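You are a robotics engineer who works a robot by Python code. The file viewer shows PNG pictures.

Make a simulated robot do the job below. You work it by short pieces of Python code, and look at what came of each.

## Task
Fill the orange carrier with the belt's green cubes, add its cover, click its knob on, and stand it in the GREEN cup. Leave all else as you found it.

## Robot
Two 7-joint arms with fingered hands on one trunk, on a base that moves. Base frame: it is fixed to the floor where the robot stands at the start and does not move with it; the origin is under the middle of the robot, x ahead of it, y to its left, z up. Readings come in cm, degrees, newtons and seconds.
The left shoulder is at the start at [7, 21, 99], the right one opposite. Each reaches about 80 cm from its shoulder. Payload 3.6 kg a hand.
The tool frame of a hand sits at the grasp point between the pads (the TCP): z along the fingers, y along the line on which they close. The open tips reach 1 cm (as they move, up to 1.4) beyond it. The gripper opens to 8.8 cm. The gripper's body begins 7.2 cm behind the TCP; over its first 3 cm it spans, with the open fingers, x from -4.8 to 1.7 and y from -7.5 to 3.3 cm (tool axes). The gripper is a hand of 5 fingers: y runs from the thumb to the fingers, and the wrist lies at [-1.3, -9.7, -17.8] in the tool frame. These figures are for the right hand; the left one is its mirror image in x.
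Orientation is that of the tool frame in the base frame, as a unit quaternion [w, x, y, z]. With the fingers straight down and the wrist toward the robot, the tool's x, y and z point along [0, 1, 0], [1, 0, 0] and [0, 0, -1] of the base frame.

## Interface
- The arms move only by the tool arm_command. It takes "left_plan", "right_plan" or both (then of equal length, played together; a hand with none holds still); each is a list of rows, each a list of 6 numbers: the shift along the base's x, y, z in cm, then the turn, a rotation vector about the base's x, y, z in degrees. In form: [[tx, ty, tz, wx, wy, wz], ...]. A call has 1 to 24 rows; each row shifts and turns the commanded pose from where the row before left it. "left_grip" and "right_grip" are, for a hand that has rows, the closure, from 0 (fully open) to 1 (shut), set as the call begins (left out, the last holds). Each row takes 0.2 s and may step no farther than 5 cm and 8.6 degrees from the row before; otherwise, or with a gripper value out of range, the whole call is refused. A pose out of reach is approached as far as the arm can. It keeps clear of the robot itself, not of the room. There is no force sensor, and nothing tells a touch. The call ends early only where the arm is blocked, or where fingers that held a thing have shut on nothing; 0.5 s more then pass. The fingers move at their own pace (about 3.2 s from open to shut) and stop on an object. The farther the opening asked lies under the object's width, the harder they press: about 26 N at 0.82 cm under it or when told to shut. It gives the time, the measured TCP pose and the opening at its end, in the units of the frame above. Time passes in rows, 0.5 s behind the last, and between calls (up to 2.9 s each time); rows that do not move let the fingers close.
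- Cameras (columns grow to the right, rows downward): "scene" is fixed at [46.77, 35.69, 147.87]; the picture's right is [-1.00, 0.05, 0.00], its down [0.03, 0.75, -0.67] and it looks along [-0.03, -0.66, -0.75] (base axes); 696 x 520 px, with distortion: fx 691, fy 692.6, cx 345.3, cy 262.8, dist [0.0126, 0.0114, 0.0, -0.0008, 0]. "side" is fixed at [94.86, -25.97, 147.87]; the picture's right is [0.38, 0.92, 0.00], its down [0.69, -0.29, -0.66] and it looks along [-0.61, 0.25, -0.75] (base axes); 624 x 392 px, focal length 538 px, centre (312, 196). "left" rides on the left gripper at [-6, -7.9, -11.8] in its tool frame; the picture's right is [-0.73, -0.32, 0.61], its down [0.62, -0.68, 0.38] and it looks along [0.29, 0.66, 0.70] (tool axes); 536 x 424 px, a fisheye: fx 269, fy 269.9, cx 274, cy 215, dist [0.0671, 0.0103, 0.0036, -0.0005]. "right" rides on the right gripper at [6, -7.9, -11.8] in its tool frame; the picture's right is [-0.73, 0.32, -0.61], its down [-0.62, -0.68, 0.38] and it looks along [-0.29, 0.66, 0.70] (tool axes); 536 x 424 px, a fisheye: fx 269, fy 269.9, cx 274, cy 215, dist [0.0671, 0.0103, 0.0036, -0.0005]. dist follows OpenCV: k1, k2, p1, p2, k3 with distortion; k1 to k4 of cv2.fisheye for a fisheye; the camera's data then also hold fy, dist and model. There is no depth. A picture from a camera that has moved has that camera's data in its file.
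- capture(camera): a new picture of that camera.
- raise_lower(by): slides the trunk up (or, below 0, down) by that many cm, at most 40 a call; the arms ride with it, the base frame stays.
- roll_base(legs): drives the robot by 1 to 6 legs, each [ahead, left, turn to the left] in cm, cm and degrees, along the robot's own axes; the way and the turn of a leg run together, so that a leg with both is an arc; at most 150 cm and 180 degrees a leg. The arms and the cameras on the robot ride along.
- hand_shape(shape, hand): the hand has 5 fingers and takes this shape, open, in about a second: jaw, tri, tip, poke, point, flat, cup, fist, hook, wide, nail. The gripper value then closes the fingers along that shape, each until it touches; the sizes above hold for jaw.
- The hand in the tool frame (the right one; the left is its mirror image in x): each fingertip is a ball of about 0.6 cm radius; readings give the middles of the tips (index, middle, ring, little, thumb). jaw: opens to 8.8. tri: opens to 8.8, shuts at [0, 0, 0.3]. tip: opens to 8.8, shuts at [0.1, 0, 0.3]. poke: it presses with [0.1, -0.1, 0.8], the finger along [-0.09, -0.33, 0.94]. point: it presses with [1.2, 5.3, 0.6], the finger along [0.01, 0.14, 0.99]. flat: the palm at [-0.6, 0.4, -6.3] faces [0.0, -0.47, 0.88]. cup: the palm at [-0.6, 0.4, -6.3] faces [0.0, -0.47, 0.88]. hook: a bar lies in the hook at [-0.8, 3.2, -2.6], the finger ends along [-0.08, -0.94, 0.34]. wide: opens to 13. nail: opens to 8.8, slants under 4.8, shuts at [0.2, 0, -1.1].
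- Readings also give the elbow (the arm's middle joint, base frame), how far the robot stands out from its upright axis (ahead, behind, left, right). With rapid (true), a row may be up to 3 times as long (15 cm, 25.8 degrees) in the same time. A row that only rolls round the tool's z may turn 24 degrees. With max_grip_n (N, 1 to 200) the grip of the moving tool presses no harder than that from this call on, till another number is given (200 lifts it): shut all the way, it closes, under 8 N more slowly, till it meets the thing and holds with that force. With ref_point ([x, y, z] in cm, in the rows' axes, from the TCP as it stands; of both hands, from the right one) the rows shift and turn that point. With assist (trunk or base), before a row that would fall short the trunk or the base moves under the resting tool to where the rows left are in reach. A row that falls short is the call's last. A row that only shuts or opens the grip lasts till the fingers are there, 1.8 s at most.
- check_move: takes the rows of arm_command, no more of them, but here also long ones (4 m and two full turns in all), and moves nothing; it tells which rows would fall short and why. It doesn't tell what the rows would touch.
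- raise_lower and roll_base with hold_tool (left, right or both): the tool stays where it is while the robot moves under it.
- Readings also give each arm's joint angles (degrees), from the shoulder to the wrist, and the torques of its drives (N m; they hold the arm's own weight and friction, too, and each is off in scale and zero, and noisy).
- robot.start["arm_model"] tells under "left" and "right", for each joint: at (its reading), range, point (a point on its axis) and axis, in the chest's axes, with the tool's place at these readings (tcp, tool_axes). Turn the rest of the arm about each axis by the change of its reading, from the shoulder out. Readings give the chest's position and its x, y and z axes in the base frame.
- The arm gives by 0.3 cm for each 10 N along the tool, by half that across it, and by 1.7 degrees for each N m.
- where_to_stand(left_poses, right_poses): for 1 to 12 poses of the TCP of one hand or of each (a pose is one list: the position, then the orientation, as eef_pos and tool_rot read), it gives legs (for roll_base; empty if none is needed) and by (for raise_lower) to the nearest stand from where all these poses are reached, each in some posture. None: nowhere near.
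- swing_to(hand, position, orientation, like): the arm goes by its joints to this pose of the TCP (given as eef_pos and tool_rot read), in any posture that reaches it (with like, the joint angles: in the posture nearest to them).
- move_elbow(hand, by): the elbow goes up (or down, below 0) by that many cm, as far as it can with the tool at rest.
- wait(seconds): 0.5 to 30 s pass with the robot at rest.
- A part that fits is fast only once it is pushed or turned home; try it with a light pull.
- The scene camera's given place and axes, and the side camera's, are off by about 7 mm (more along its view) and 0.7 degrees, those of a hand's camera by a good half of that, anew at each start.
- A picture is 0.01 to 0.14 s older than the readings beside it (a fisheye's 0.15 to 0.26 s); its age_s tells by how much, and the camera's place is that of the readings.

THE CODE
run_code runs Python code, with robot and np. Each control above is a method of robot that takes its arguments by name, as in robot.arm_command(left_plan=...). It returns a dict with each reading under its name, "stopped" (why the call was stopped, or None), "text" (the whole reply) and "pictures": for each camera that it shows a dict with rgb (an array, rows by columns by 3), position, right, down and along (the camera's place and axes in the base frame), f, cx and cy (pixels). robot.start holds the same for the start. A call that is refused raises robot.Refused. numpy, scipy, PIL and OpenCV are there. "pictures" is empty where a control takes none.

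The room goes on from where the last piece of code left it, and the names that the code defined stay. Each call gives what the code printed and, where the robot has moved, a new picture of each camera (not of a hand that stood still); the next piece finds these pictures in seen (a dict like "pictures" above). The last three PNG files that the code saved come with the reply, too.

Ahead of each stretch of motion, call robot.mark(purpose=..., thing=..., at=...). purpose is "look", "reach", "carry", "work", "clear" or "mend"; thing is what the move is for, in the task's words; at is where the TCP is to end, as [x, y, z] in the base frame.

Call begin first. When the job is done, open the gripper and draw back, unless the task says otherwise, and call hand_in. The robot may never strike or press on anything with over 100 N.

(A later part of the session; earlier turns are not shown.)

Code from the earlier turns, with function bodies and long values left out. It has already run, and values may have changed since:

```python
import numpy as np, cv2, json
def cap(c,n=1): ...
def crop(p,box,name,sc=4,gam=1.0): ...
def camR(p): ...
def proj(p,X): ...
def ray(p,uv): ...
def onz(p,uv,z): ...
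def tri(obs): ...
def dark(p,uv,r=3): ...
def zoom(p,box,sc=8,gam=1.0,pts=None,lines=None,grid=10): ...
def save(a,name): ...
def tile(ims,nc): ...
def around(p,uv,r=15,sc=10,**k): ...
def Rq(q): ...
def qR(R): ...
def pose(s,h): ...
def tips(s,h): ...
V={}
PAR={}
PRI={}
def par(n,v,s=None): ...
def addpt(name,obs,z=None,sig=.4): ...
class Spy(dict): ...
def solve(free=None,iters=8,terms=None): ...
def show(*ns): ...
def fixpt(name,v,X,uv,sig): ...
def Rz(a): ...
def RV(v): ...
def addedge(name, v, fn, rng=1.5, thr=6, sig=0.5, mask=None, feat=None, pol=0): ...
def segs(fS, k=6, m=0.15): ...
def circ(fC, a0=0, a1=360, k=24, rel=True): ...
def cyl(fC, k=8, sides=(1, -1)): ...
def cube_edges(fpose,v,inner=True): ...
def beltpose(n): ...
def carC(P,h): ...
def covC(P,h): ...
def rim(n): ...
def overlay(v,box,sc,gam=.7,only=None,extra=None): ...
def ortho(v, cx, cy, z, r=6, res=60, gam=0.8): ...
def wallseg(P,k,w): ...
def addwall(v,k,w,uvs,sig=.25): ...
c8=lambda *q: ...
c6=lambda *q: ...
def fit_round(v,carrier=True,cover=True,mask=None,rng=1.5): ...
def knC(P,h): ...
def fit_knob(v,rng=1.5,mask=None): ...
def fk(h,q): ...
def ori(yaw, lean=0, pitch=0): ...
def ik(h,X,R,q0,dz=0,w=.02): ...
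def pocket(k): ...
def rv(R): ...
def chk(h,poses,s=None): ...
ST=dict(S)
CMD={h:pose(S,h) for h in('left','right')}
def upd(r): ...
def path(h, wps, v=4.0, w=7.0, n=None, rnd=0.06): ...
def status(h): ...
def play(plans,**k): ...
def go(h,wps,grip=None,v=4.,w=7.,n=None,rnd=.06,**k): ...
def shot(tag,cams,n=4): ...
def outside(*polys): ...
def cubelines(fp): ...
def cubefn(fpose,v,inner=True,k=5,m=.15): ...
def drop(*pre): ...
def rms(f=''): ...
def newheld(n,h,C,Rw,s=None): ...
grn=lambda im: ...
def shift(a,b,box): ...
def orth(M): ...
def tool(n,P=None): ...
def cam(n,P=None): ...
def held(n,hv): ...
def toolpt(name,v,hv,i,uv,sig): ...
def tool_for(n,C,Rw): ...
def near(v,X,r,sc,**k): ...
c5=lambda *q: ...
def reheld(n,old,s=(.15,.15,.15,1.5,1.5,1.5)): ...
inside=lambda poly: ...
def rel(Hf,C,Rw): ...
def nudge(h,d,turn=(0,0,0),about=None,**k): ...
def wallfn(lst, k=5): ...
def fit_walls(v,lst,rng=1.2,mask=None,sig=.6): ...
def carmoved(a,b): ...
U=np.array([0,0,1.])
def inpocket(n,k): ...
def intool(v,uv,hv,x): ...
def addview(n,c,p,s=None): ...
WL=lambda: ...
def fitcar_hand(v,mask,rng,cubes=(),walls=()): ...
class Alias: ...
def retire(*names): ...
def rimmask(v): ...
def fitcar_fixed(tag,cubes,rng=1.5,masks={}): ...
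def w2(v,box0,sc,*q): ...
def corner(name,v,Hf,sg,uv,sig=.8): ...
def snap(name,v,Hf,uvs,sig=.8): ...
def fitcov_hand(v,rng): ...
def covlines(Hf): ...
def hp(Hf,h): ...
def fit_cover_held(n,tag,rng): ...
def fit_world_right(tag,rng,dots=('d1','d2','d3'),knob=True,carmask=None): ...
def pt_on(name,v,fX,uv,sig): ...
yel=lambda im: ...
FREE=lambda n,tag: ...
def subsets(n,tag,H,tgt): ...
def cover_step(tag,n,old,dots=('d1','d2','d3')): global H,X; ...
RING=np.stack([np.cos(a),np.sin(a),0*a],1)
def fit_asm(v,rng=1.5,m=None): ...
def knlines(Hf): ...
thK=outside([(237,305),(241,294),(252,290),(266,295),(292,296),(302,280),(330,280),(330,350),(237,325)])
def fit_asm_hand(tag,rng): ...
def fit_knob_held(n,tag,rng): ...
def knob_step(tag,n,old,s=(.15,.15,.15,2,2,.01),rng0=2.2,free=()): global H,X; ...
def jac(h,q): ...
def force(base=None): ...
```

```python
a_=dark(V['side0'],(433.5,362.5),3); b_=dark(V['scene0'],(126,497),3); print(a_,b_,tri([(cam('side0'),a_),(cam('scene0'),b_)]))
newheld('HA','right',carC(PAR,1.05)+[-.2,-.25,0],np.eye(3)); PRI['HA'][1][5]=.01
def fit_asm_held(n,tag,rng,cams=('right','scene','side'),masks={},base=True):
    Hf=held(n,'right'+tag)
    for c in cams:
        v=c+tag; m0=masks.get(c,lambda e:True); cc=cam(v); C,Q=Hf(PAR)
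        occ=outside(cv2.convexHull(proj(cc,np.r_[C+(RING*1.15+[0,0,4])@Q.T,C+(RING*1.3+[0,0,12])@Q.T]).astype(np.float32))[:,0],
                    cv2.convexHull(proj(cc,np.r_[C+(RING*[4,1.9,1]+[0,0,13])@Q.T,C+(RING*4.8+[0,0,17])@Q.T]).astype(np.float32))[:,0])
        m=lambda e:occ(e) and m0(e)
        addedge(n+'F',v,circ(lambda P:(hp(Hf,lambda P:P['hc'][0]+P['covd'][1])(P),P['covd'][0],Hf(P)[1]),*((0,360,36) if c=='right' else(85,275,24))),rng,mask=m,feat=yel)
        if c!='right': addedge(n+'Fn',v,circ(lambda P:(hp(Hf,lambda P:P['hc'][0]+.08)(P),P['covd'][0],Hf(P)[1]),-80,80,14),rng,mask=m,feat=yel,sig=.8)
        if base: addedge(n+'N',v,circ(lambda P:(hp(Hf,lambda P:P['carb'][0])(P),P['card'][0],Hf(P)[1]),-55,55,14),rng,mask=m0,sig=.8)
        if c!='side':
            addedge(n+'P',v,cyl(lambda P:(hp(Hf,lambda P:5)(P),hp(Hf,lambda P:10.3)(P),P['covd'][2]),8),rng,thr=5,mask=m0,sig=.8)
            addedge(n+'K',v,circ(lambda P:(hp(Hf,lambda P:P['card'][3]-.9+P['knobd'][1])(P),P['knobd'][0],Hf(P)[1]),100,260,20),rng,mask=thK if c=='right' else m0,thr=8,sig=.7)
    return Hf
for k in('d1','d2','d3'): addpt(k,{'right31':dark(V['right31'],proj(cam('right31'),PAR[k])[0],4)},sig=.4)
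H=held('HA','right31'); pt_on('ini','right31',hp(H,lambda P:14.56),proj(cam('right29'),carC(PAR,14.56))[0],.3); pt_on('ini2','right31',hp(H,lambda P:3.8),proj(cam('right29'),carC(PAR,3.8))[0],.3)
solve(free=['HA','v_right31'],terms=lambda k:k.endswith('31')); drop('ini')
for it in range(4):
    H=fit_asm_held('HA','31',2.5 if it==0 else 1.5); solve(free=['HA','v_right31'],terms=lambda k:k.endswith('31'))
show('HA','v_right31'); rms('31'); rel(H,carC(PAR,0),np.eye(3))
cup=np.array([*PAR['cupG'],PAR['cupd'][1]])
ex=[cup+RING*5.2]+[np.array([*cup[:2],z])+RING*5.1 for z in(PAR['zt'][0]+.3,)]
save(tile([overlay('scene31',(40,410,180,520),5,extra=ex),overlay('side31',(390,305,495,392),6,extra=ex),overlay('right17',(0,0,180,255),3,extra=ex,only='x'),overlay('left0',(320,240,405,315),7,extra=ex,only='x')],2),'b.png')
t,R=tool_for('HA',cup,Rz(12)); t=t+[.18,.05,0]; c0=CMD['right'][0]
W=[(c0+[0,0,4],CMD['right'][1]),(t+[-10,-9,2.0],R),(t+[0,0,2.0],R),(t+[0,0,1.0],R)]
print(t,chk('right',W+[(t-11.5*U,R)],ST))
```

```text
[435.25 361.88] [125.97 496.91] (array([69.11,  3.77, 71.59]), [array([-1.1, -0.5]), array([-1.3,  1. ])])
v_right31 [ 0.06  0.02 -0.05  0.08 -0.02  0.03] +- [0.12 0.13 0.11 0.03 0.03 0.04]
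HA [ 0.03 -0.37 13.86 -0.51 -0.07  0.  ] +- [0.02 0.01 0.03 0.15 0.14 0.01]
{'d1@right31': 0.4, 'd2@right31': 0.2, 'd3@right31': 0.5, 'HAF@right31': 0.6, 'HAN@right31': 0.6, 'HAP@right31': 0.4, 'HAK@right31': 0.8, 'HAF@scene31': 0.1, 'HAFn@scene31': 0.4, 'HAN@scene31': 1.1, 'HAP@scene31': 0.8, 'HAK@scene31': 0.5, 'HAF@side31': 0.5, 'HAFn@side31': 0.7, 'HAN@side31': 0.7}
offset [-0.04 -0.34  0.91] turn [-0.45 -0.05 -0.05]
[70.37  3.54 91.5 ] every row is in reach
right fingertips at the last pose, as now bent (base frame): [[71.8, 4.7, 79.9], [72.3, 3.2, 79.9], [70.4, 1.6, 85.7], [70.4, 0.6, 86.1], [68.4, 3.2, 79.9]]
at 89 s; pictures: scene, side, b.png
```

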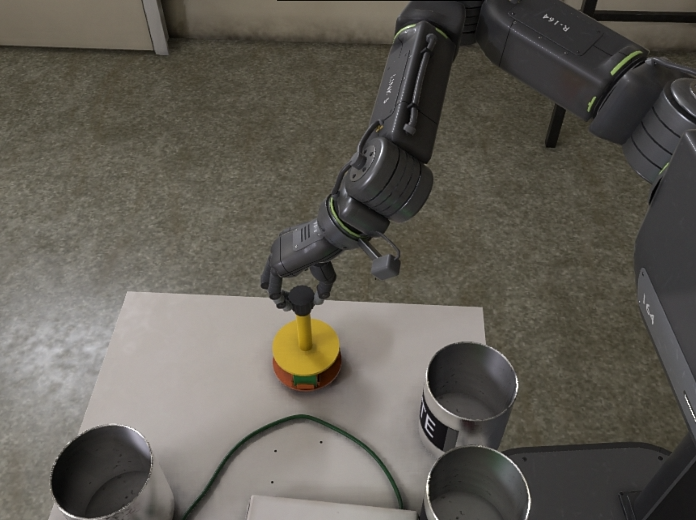

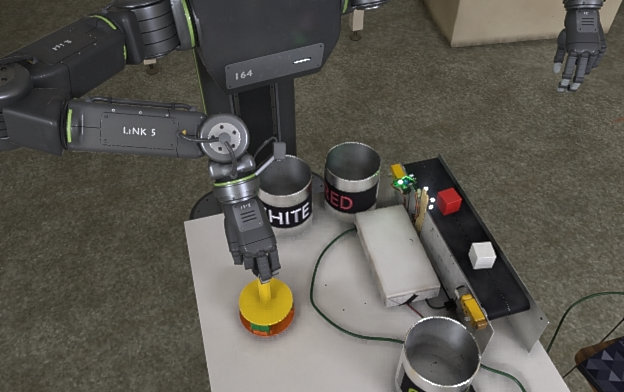

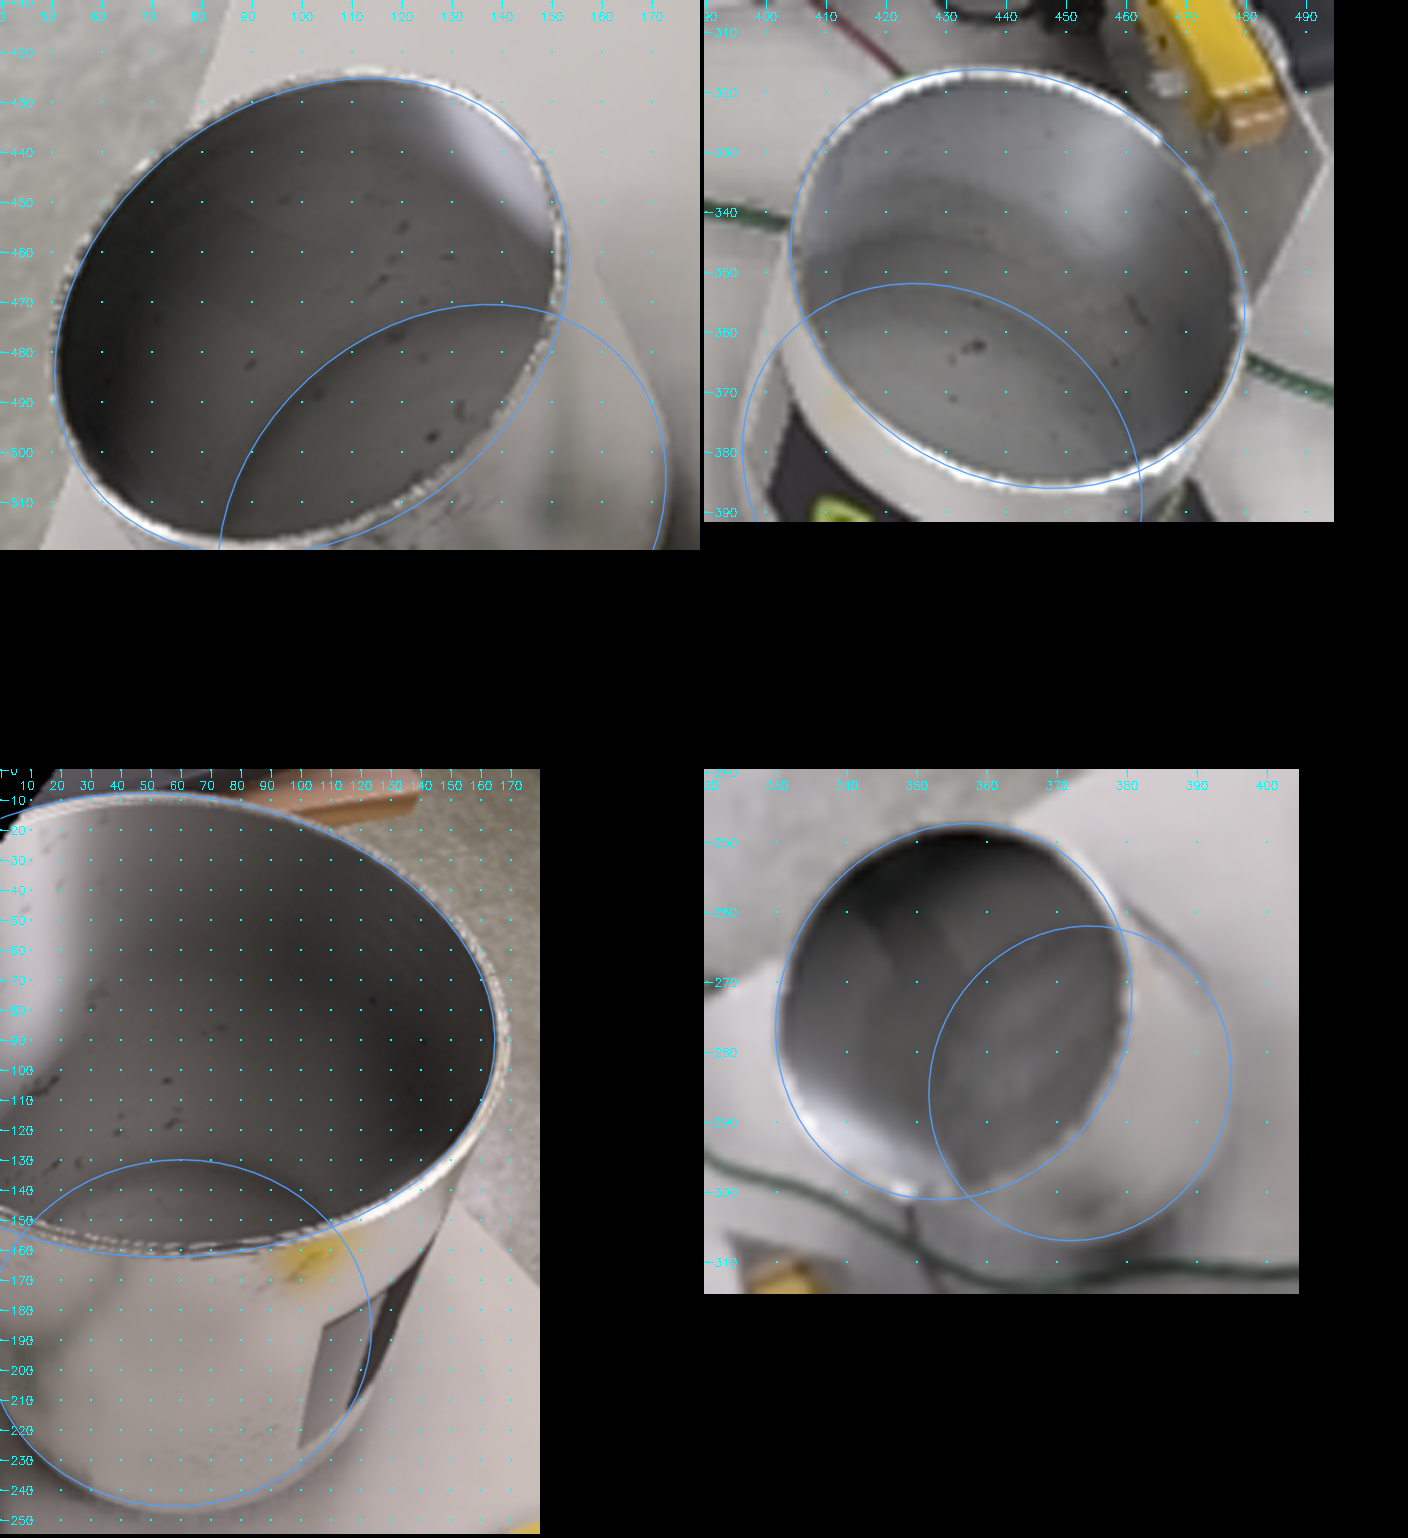

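```python
par('cupI',[*PAR['cupG'],77.7,5.05]); gray=lambda im:im.mean(2)
rimI=circ(lambda P:(P['cupI'][:3],P['cupI'][3]),0,360,40)
for it in range(3):
    for vv in('scene31','side31','right17','left0','left1','left2','right19'): addedge('cupI',vv,rimI,3 if it==0 else 2,feat=gray,pol=-1,thr=10,sig=.7)
    solve(free=['cupI'])
show('cupI','cupG'); rms('cupI')
save(tile([overlay('scene31',(40,410,180,520),5,only='cupI'),overlay('side31',(390,305,495,392),6,only='cupI'),overlay('right17',(0,0,180,180),3,only='cupI'),overlay('left2',(295,30,440,135),5,only='cupI')],2),'c.png')
assert np.linalg.norm(PAR['cupI'][:2]-PAR['cupG'])<.25
cup=PAR['cupI'][:3].copy()
t,R=tool_for('HA',cup,Rz(12)); t=t+[.18,.05,0]; c0=CMD['right'][0]
W=[(c0+[0,0,4],CMD['right'][1]),(t+[-10,-9,2.2],R),(t+[0,0,2.2],R),(t+[0,0,1.0],R)]
robot.mark(purpose='carry',thing='orange carrier',at=[float(x) for x in t-11.4*U])
go('right',W,v=2.2,rnd=.05)
shot('32',['scene','side','right','left'],4)
H=held('HA','right32'); X=H(PAR)[0]
def asl(Hf):
    C,Q=Hf(PAR); return [C+(RING*4.64)@Q.T,C+(RING*4.39+[0,0,3.8])@Q.T,cup+RING*PAR['cupI'][3]]
save(near('right32',X+2*U,90,5,extra=asl(H)),'a.png')
save(tile([near('scene32',X+2*U,70,5,extra=asl(H)),near('side32',X,58,6,extra=asl(H)),near('left32',X,50,7,extra=asl(H))],2),'b.png')
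```

```text
cupG [70.02  3.27] +- [0.05 0.05]
cupI [70.14  3.14 77.7   5.04] +- [0.01 0.01 0.01 0.01]
{'cupI@scene31': 0.7, 'cupI@side31': 0.7, 'cupI@right17': 0.7, 'cupI@left0': 0.5, 'cupI@left1': 0.5, 'cupI@left2': 0.5, 'cupI@right19': 0.6}
right t 93.6 pos [70.3   3.45 92.47] err [-0.18  0.04 -0.1 ] rot err [-0.1   0.01 -0.14] open 2.07 q [104.4, -3.8, -97.5, 35.9, 86.0, -63.8, 30.7] elbow [36.77, -16.09, 106.15] chest [0.35, 0.18, 98.91]
at 94 s; pictures: scene, right, side, c.png, a.png, b.png
```

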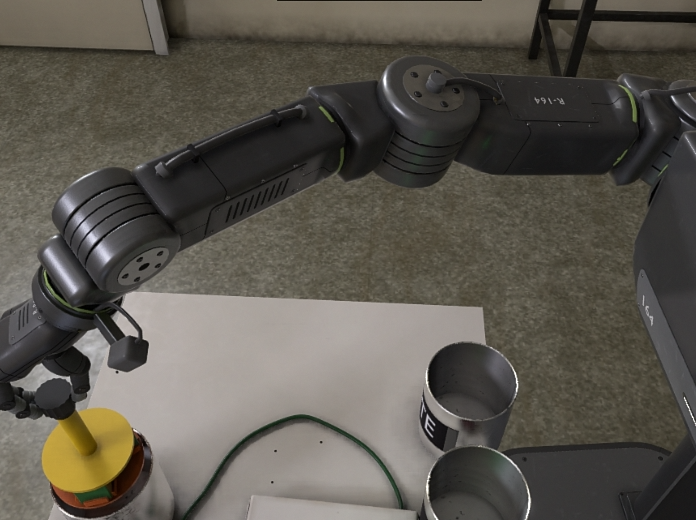

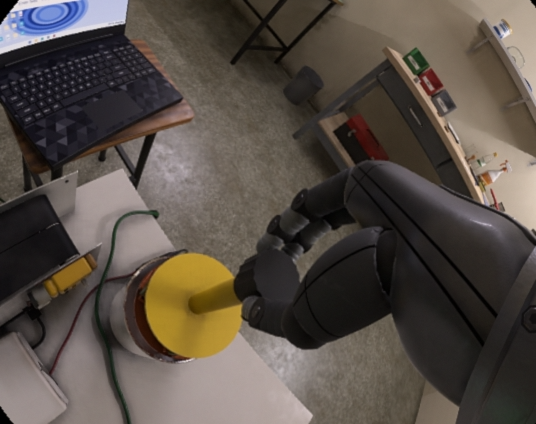

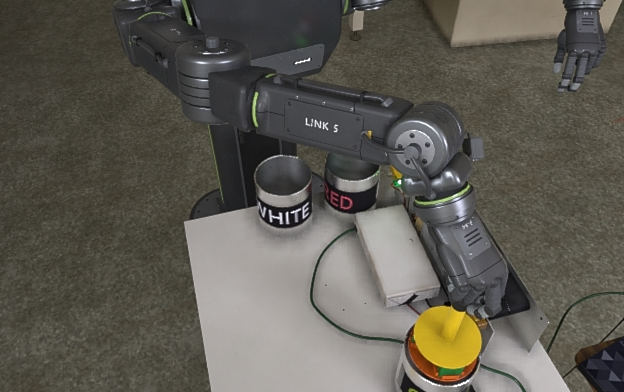

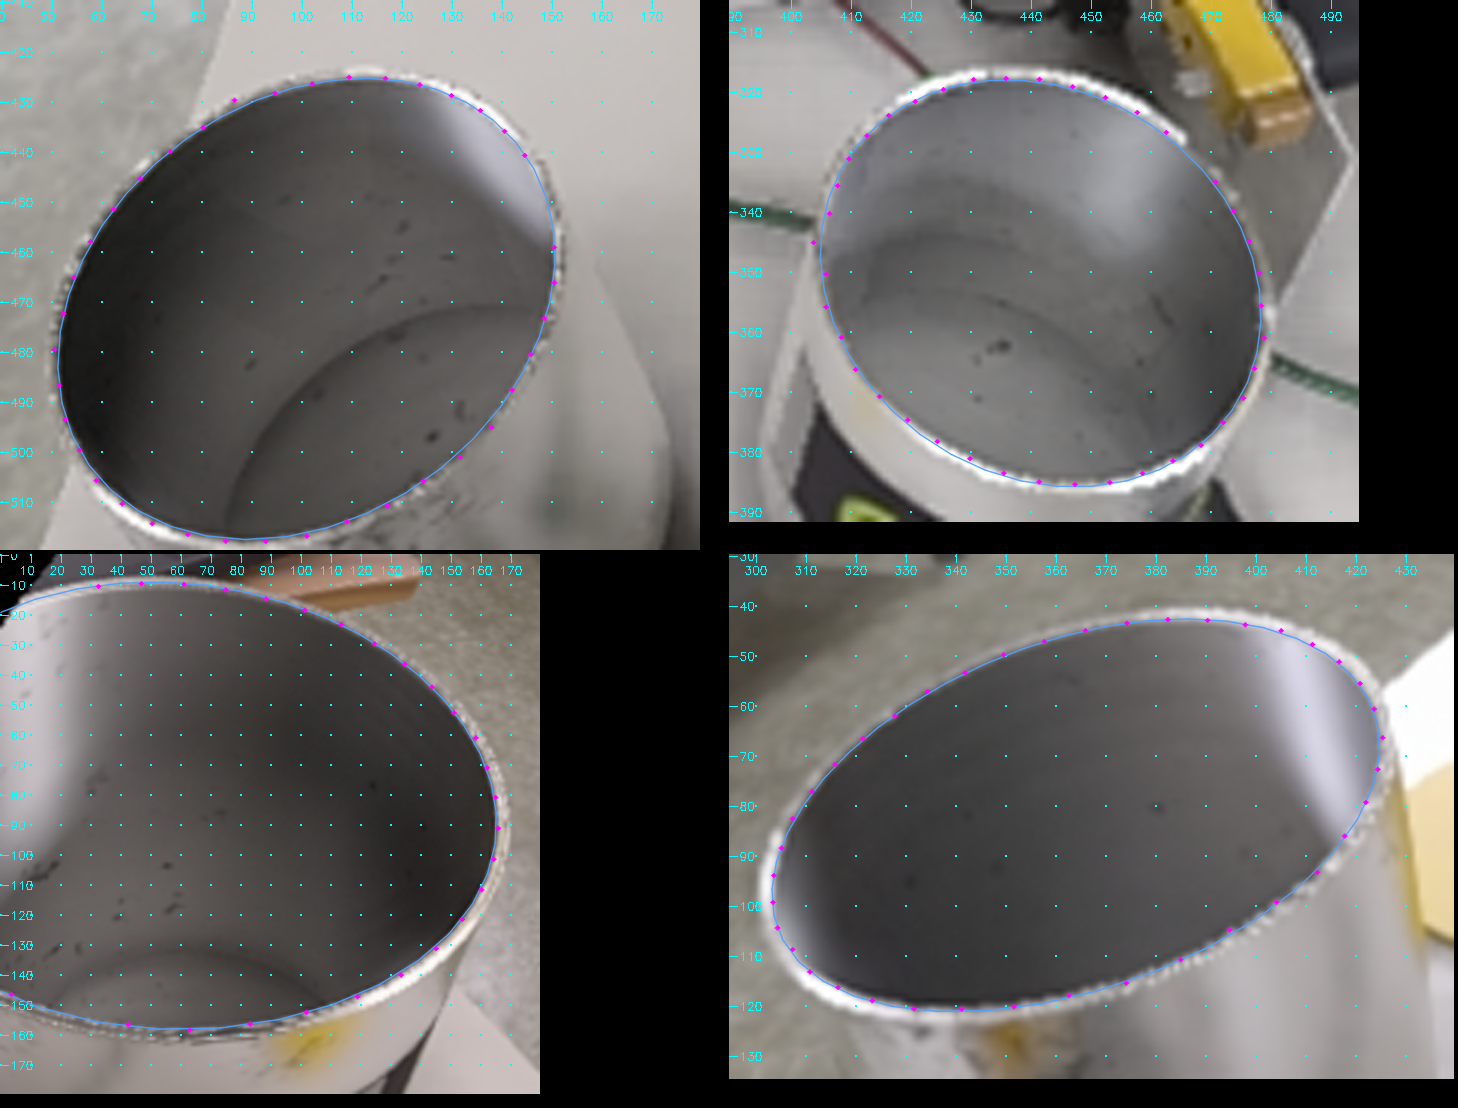

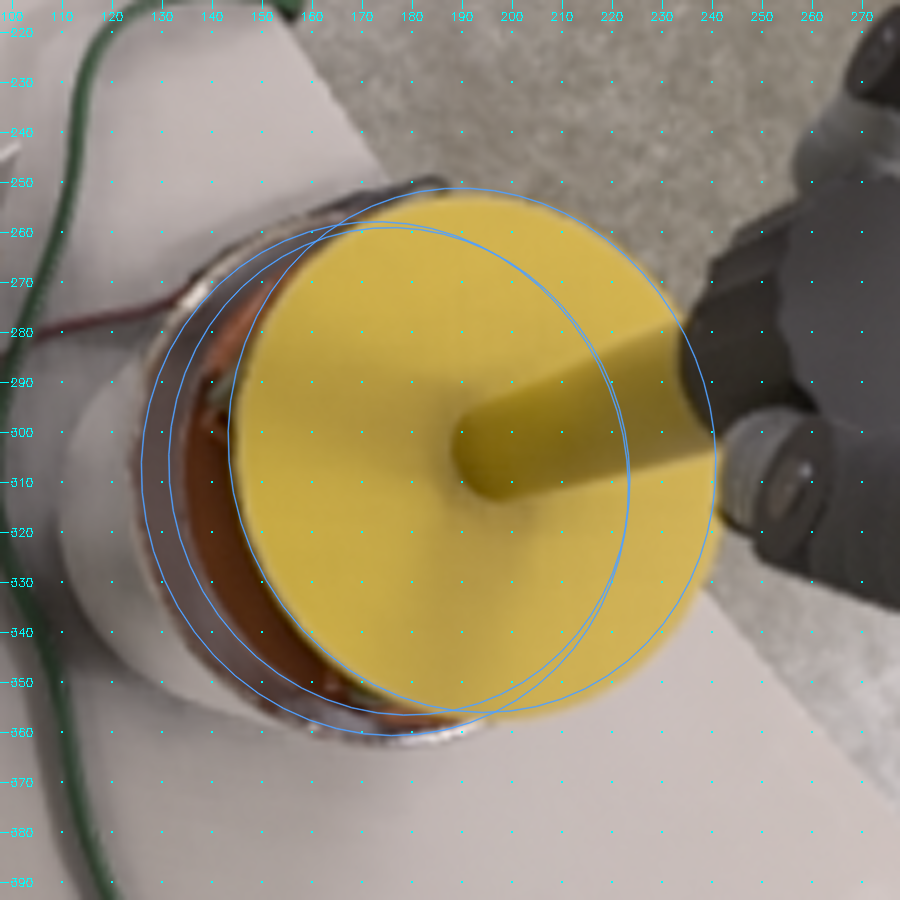

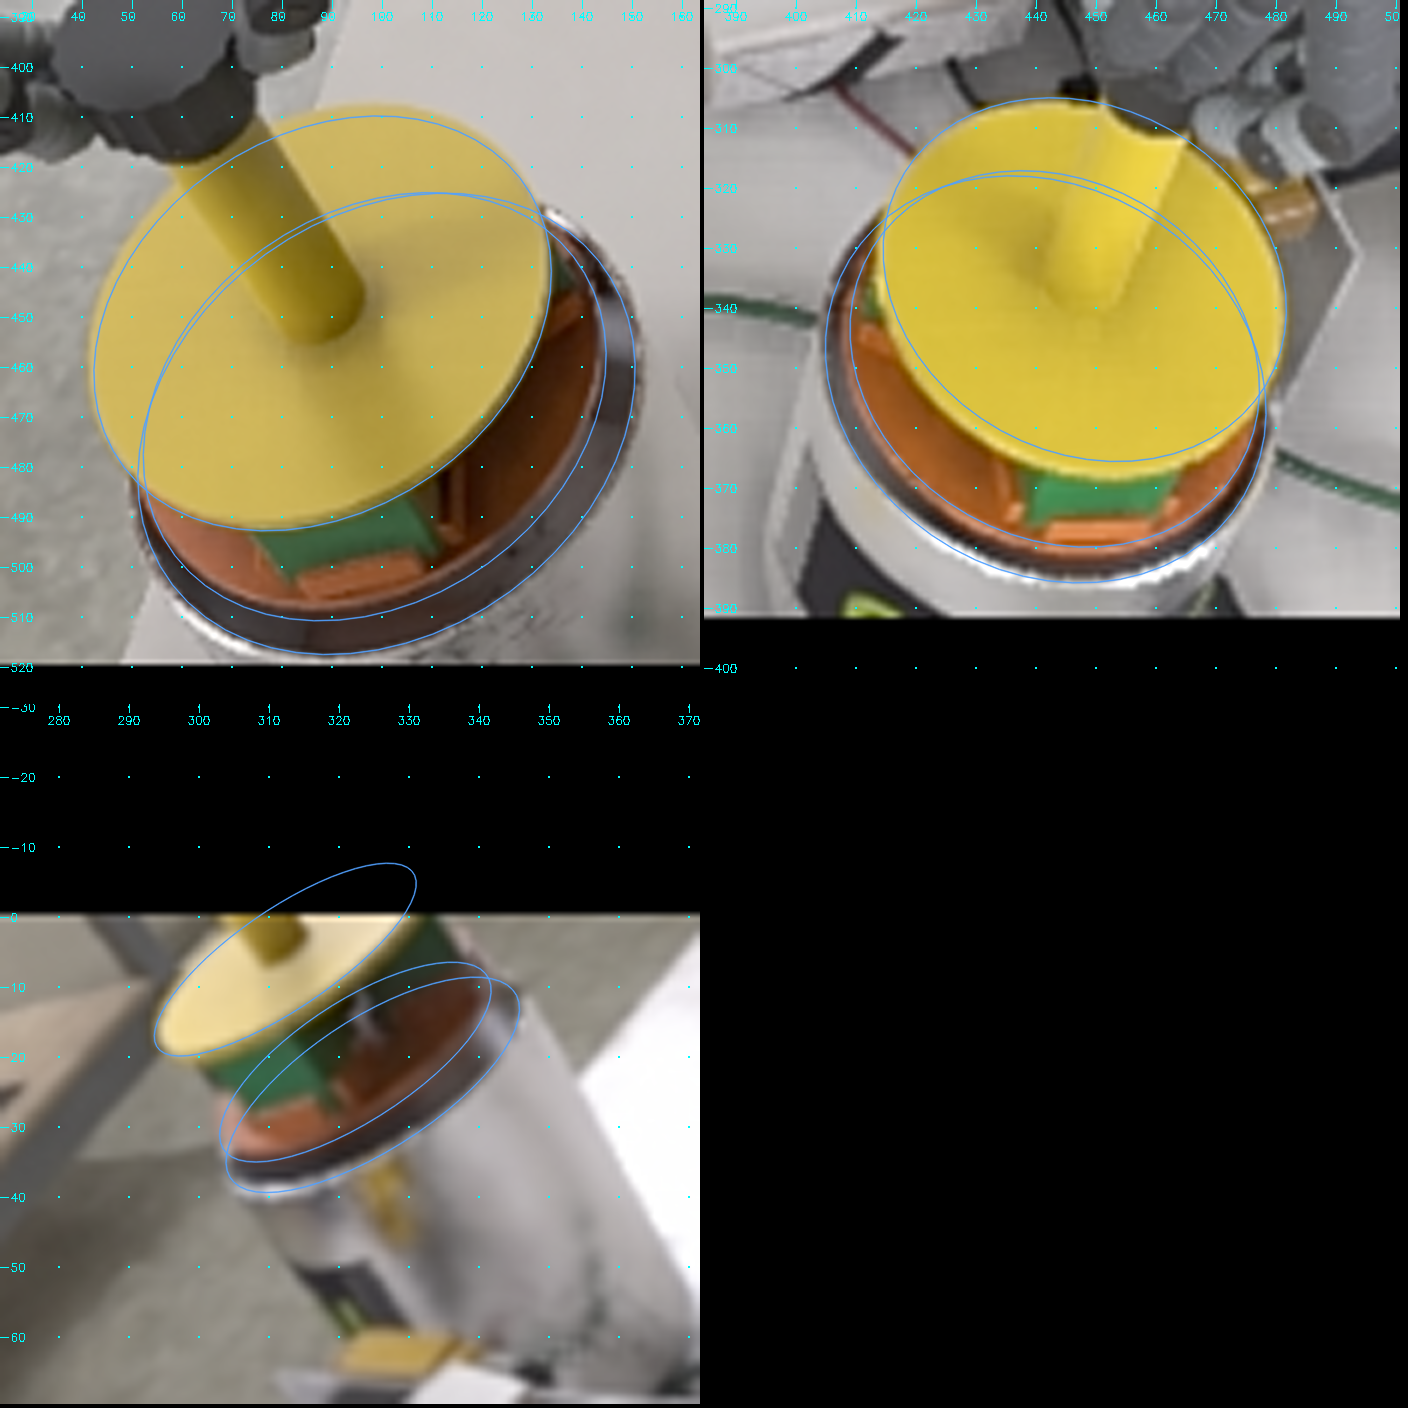

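```python
def asm_step(tag,n,old,base=True,masks={},cams=('right','scene','side')):
    global H,X
    reheld(n,old,(.4,.4,.3,2,2,.01))
    for it in range(4):
        addedge('cupI','right'+tag,circ(lambda P:(P['cupI'][:3],P['cupI'][3]),-65,65,20),2.5,feat=gray,pol=-1,thr=10,sig=1.)
        H=fit_asm_held(n,tag,3.5 if it==0 else 1.6,base=base and it>0,masks=masks,cams=cams); solve(free=[n,'v_right'+tag],terms=lambda k:k.endswith(tag))
    show(n,'v_right'+tag); rms(tag); X,Q=H(PAR); print('offset',X-cup,'axis',np.degrees(Q[:2,2]))
    save(tile([near('right'+tag,X+5*U,87,4),near('scene'+tag,X+5*U,70,5),near('side'+tag,X+2*U,58,6)],2),'b.png')
    return X-cup,Q[:,2]
o,ax=asm_step('32','HA1','HA')
```

```text
v_right32 [ 0.06 -0.12  0.    0.12 -0.03  0.01] +- [0.13 0.13 0.18 0.03 0.03 0.04]
HA1 [-0.22 -0.4  13.85 -1.37 -0.1  -0.  ] +- [0.02 0.01 0.03 0.15 0.14 0.01]
{'cupI@right32': 0.9, 'HA1F@right32': 0.5, 'HA1P@right32': 0.5, 'HA1K@right32': 0.8, 'HA1F@scene32': 0.4, 'HA1Fn@scene32': 0.5, 'HA1P@scene32': 0.4, 'HA1K@scene32': 0.5, 'HA1F@side32': 0.8, 'HA1Fn@side32': 0.7, 'HA1N@right32': 1.0, 'HA1N@scene32': 0.8, 'HA1N@side32': 0.2}
offset [ 0.17 -0.2   0.93] axis [-0.32  0.87]
at 94 s; pictures: b.png
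```

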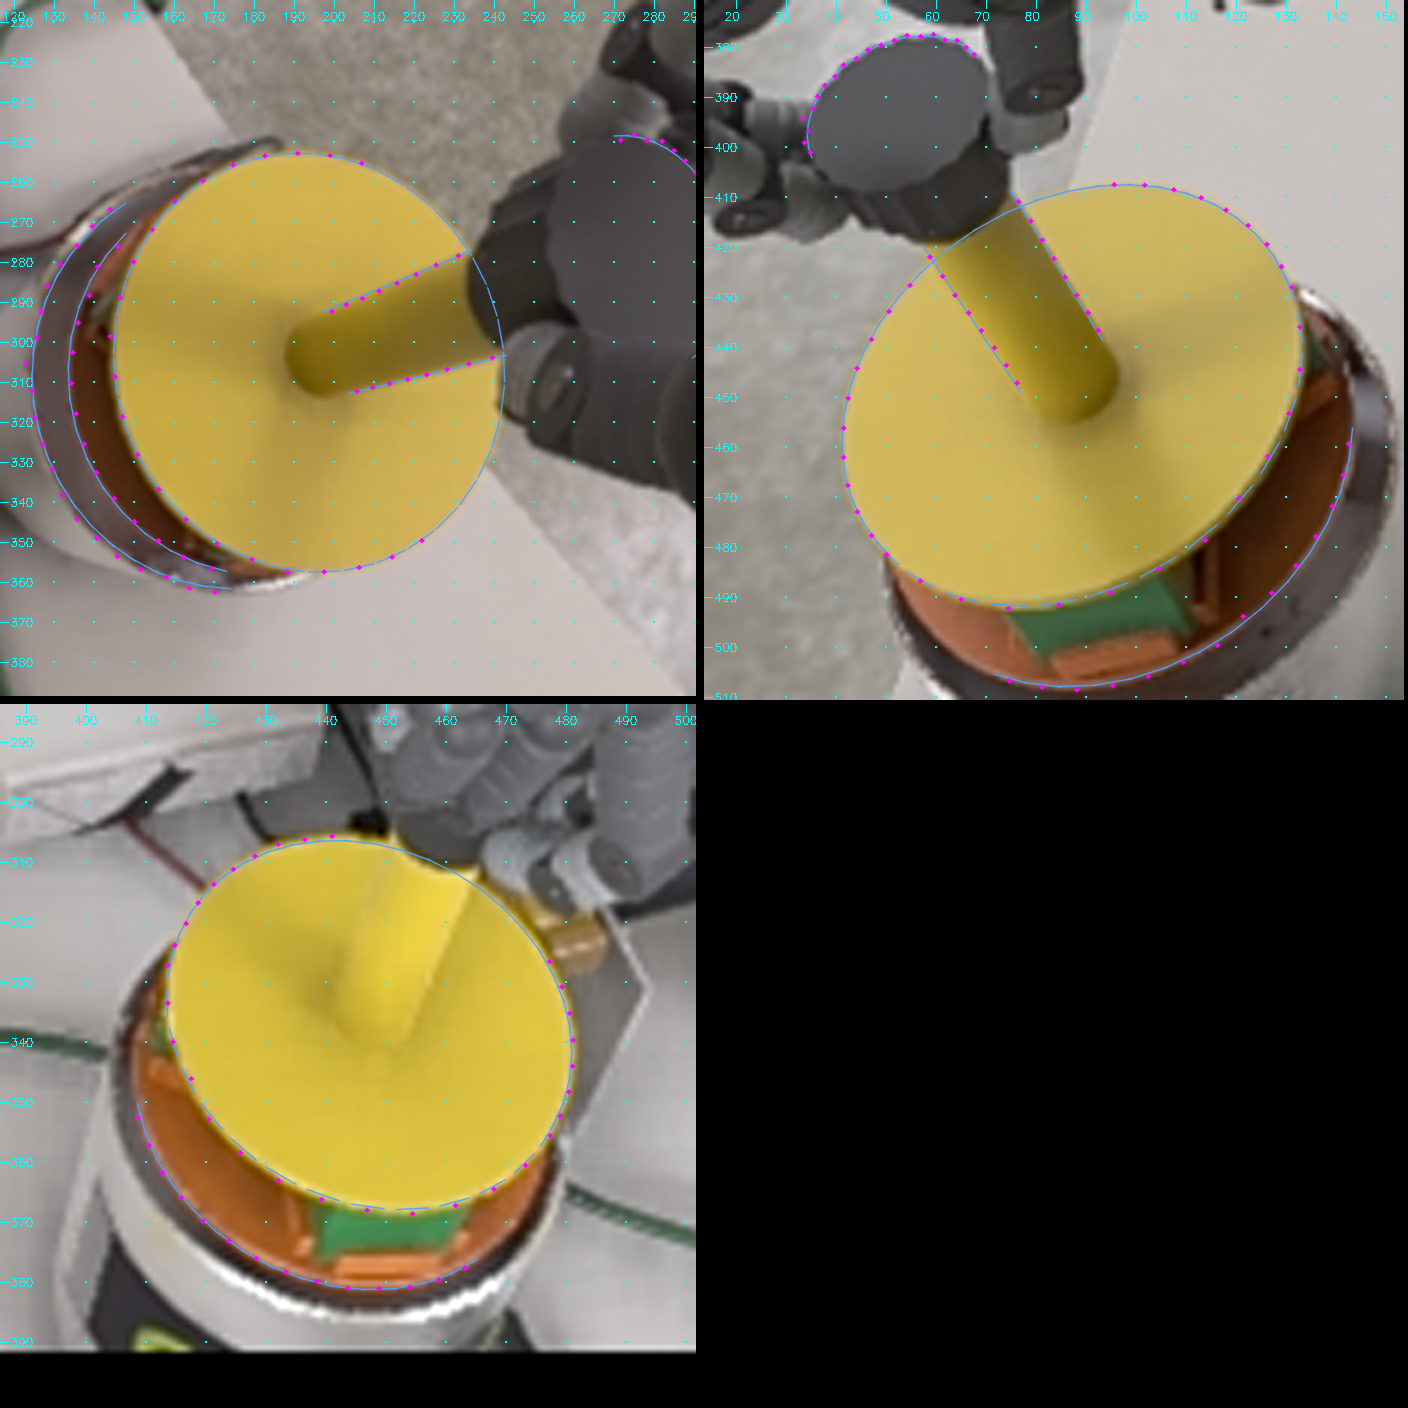

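```python
c0,Rc=CMD['right']; Q=RV([.6,.2,0]); a=X-pose(ST,'right')[0]; d=np.array([-.17,.2,0])+a-Q@a
go('right',[(c0+d-.45*U,Q@Rc),(c0+d-3.4*U,Q@Rc)],v=.8,w=1.,rnd=.02)
shot('33',['scene','side','right'],3); TQ0=np.mean([V['right'+k]['s']['right_joint torques'] for k in('33',)],0)
o,ax=asm_step('33','HA2','HA1',base=False)
print(shift(V['side32']['rgb'],V['side33']['rgb'],(393,362,425,392)))
```

```text
right t 96.1 pos [70.13  3.38 89.29] err [-0.23 -0.08  0.12] rot err [-0.13 -0.21 -0.14] open 2.1 q [101.7, -1.2, -98.5, 41.9, 83.0, -61.0, 35.3] elbow [37.19, -17.28, 104.93] chest [0.35, 0.18, 98.91]
v_right33 [-0.01 -0.05  0.    0.11  0.03 -0.08] +- [0.14 0.14 0.18 0.03 0.03 0.04]
HA2 [-0.17 -0.39 13.79 -1.22 -0.23  0.  ] +- [0.02 0.02 0.04 0.17 0.16 0.01]
{'cupI@right33': 1.1, 'HA2F@right33': 0.6, 'HA2P@right33': 0.5, 'HA2K@right33': 0.5, 'HA2F@scene33': 0.6, 'HA2Fn@scene33': 0.5, 'HA2P@scene33': 0.5, 'HA2K@scene33': 0.6, 'HA2F@side33': 0.6, 'HA2Fn@side33': 1.3}
offset [-0.03 -0.03 -2.28] axis [-0.36  0.2 ]
(array([0.04, 0.14], dtype=float32), 0.93)
at 96 s; pictures: scene, right, side, b.png
```

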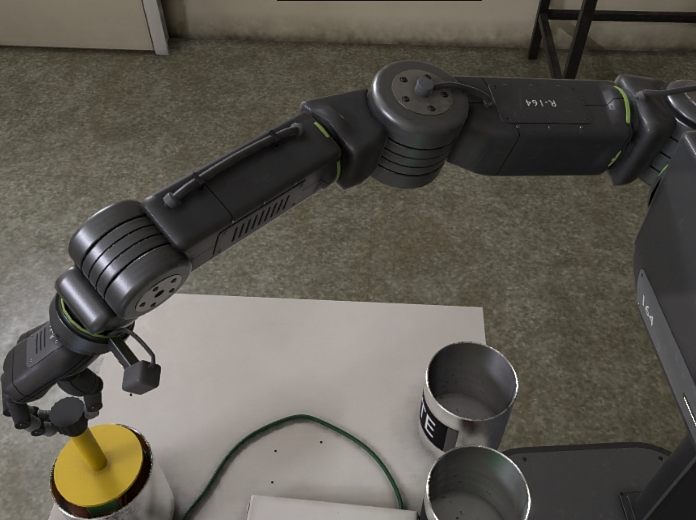

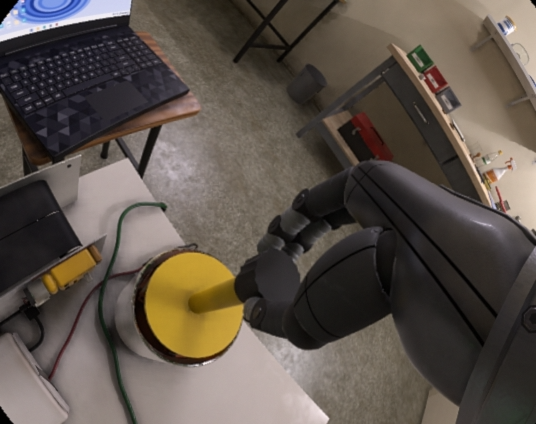

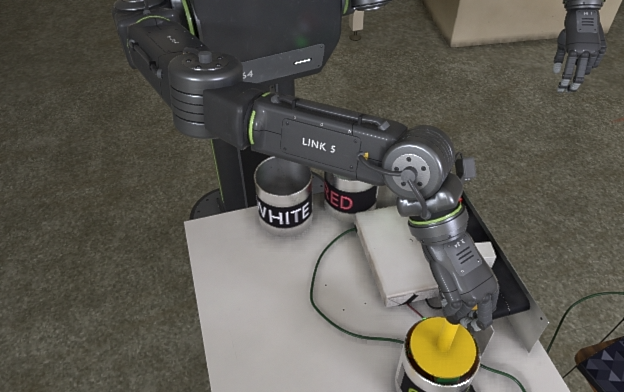

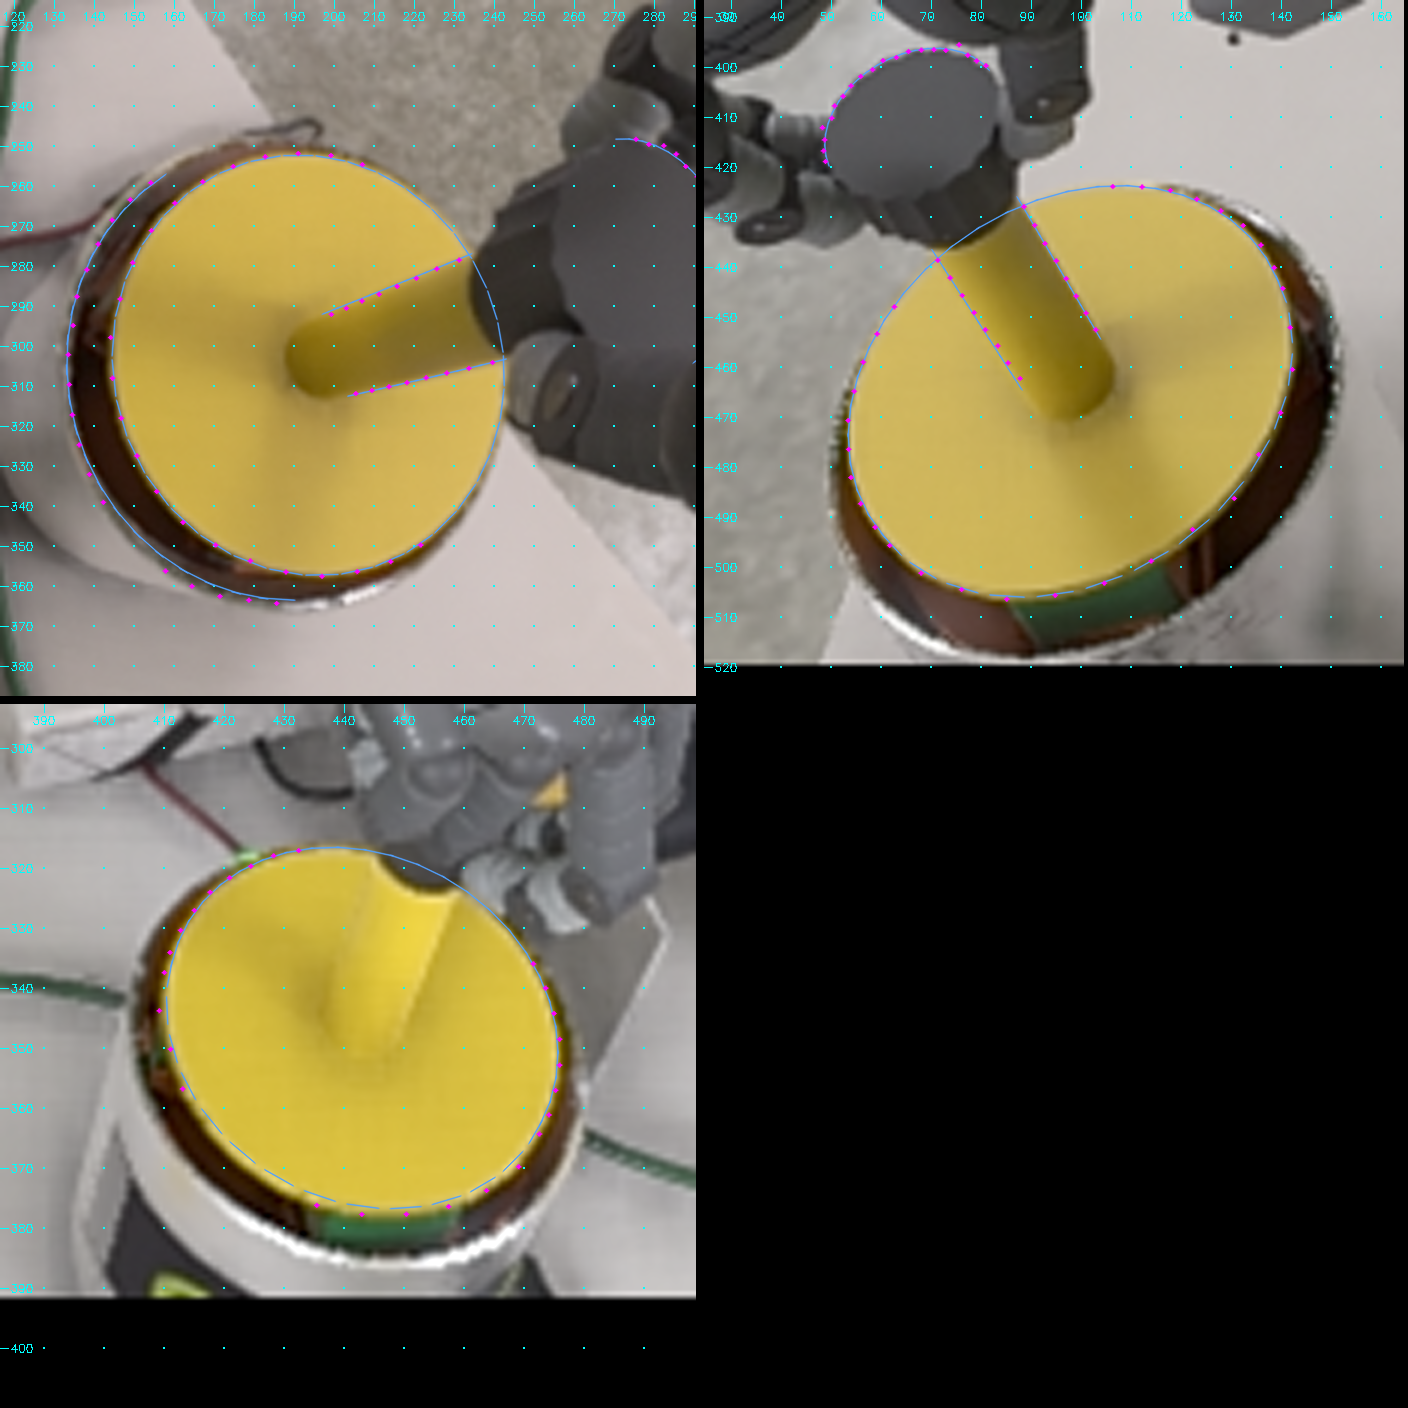

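```python
c0=CMD['right'][0]
rows=path('right',[(c0+[.03,.03,-8.6],None)],v=1.2)+[[0,0,-.2,0,0,0]]*3
play({'right':rows}); force()
shot('34',['scene','side','right'],3)
def inrim(v):
    q=proj(cam(v),cup+RING*4.85); return inside(q)
o,ax=asm_step('34','HA3','HA2',base=False,masks={c:(lambda e,f=inrim(c+'34'),c=c:f(e) or (c=='scene' and e[1]<470 and e[0]<125)) for c in('right','scene','side')})
print(X[2]-PAR['zt'][0],shift(V['side32']['rgb'],V['side34']['rgb'],(393,368,425,392)))
```

```text
right t 98.8 pos [70.09  3.32 80.28] err [-0.3  -0.17  0.31] rot err [-0.2  -0.3  -0.14] open 2.1 q [93.4, 0.1, -100.9, 45.3, 75.7, -54.0, 41.1] elbow [37.79, -18.24, 100.0] chest [0.24, 0.29, 98.89]
force by hand [ 0.65  0.6  -6.34] dtq [-3.88 -1.83 -1.42  0.5   0.17 -0.39 -0.08]
v_right34 [ 0.   -0.03  0.    0.12  0.11  0.01] +- [0.16 0.17 0.18 0.02 0.03 0.06]
HA3 [-0.15 -0.42 13.83 -1.1   0.16 -0.  ] +- [0.06 0.07 0.05 0.34 0.38 0.01]
{'cupI@right34': 1.1, 'HA3F@right34': 0.2, 'HA3P@right34': 1.0, 'HA3K@right34': 0.7, 'HA3F@scene34': 0.2, 'HA3P@scene34': 0.8, 'HA3K@scene34': 0.8, 'HA3F@side34': 0.7}
offset [ -0.07  -0.02 -11.24] axis [-0.03  0.22]
0.4205748197100405 (array([0.04, 0.02], dtype=float32), 0.981)
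at 99 s; pictures: scene, right, side, b.png
```

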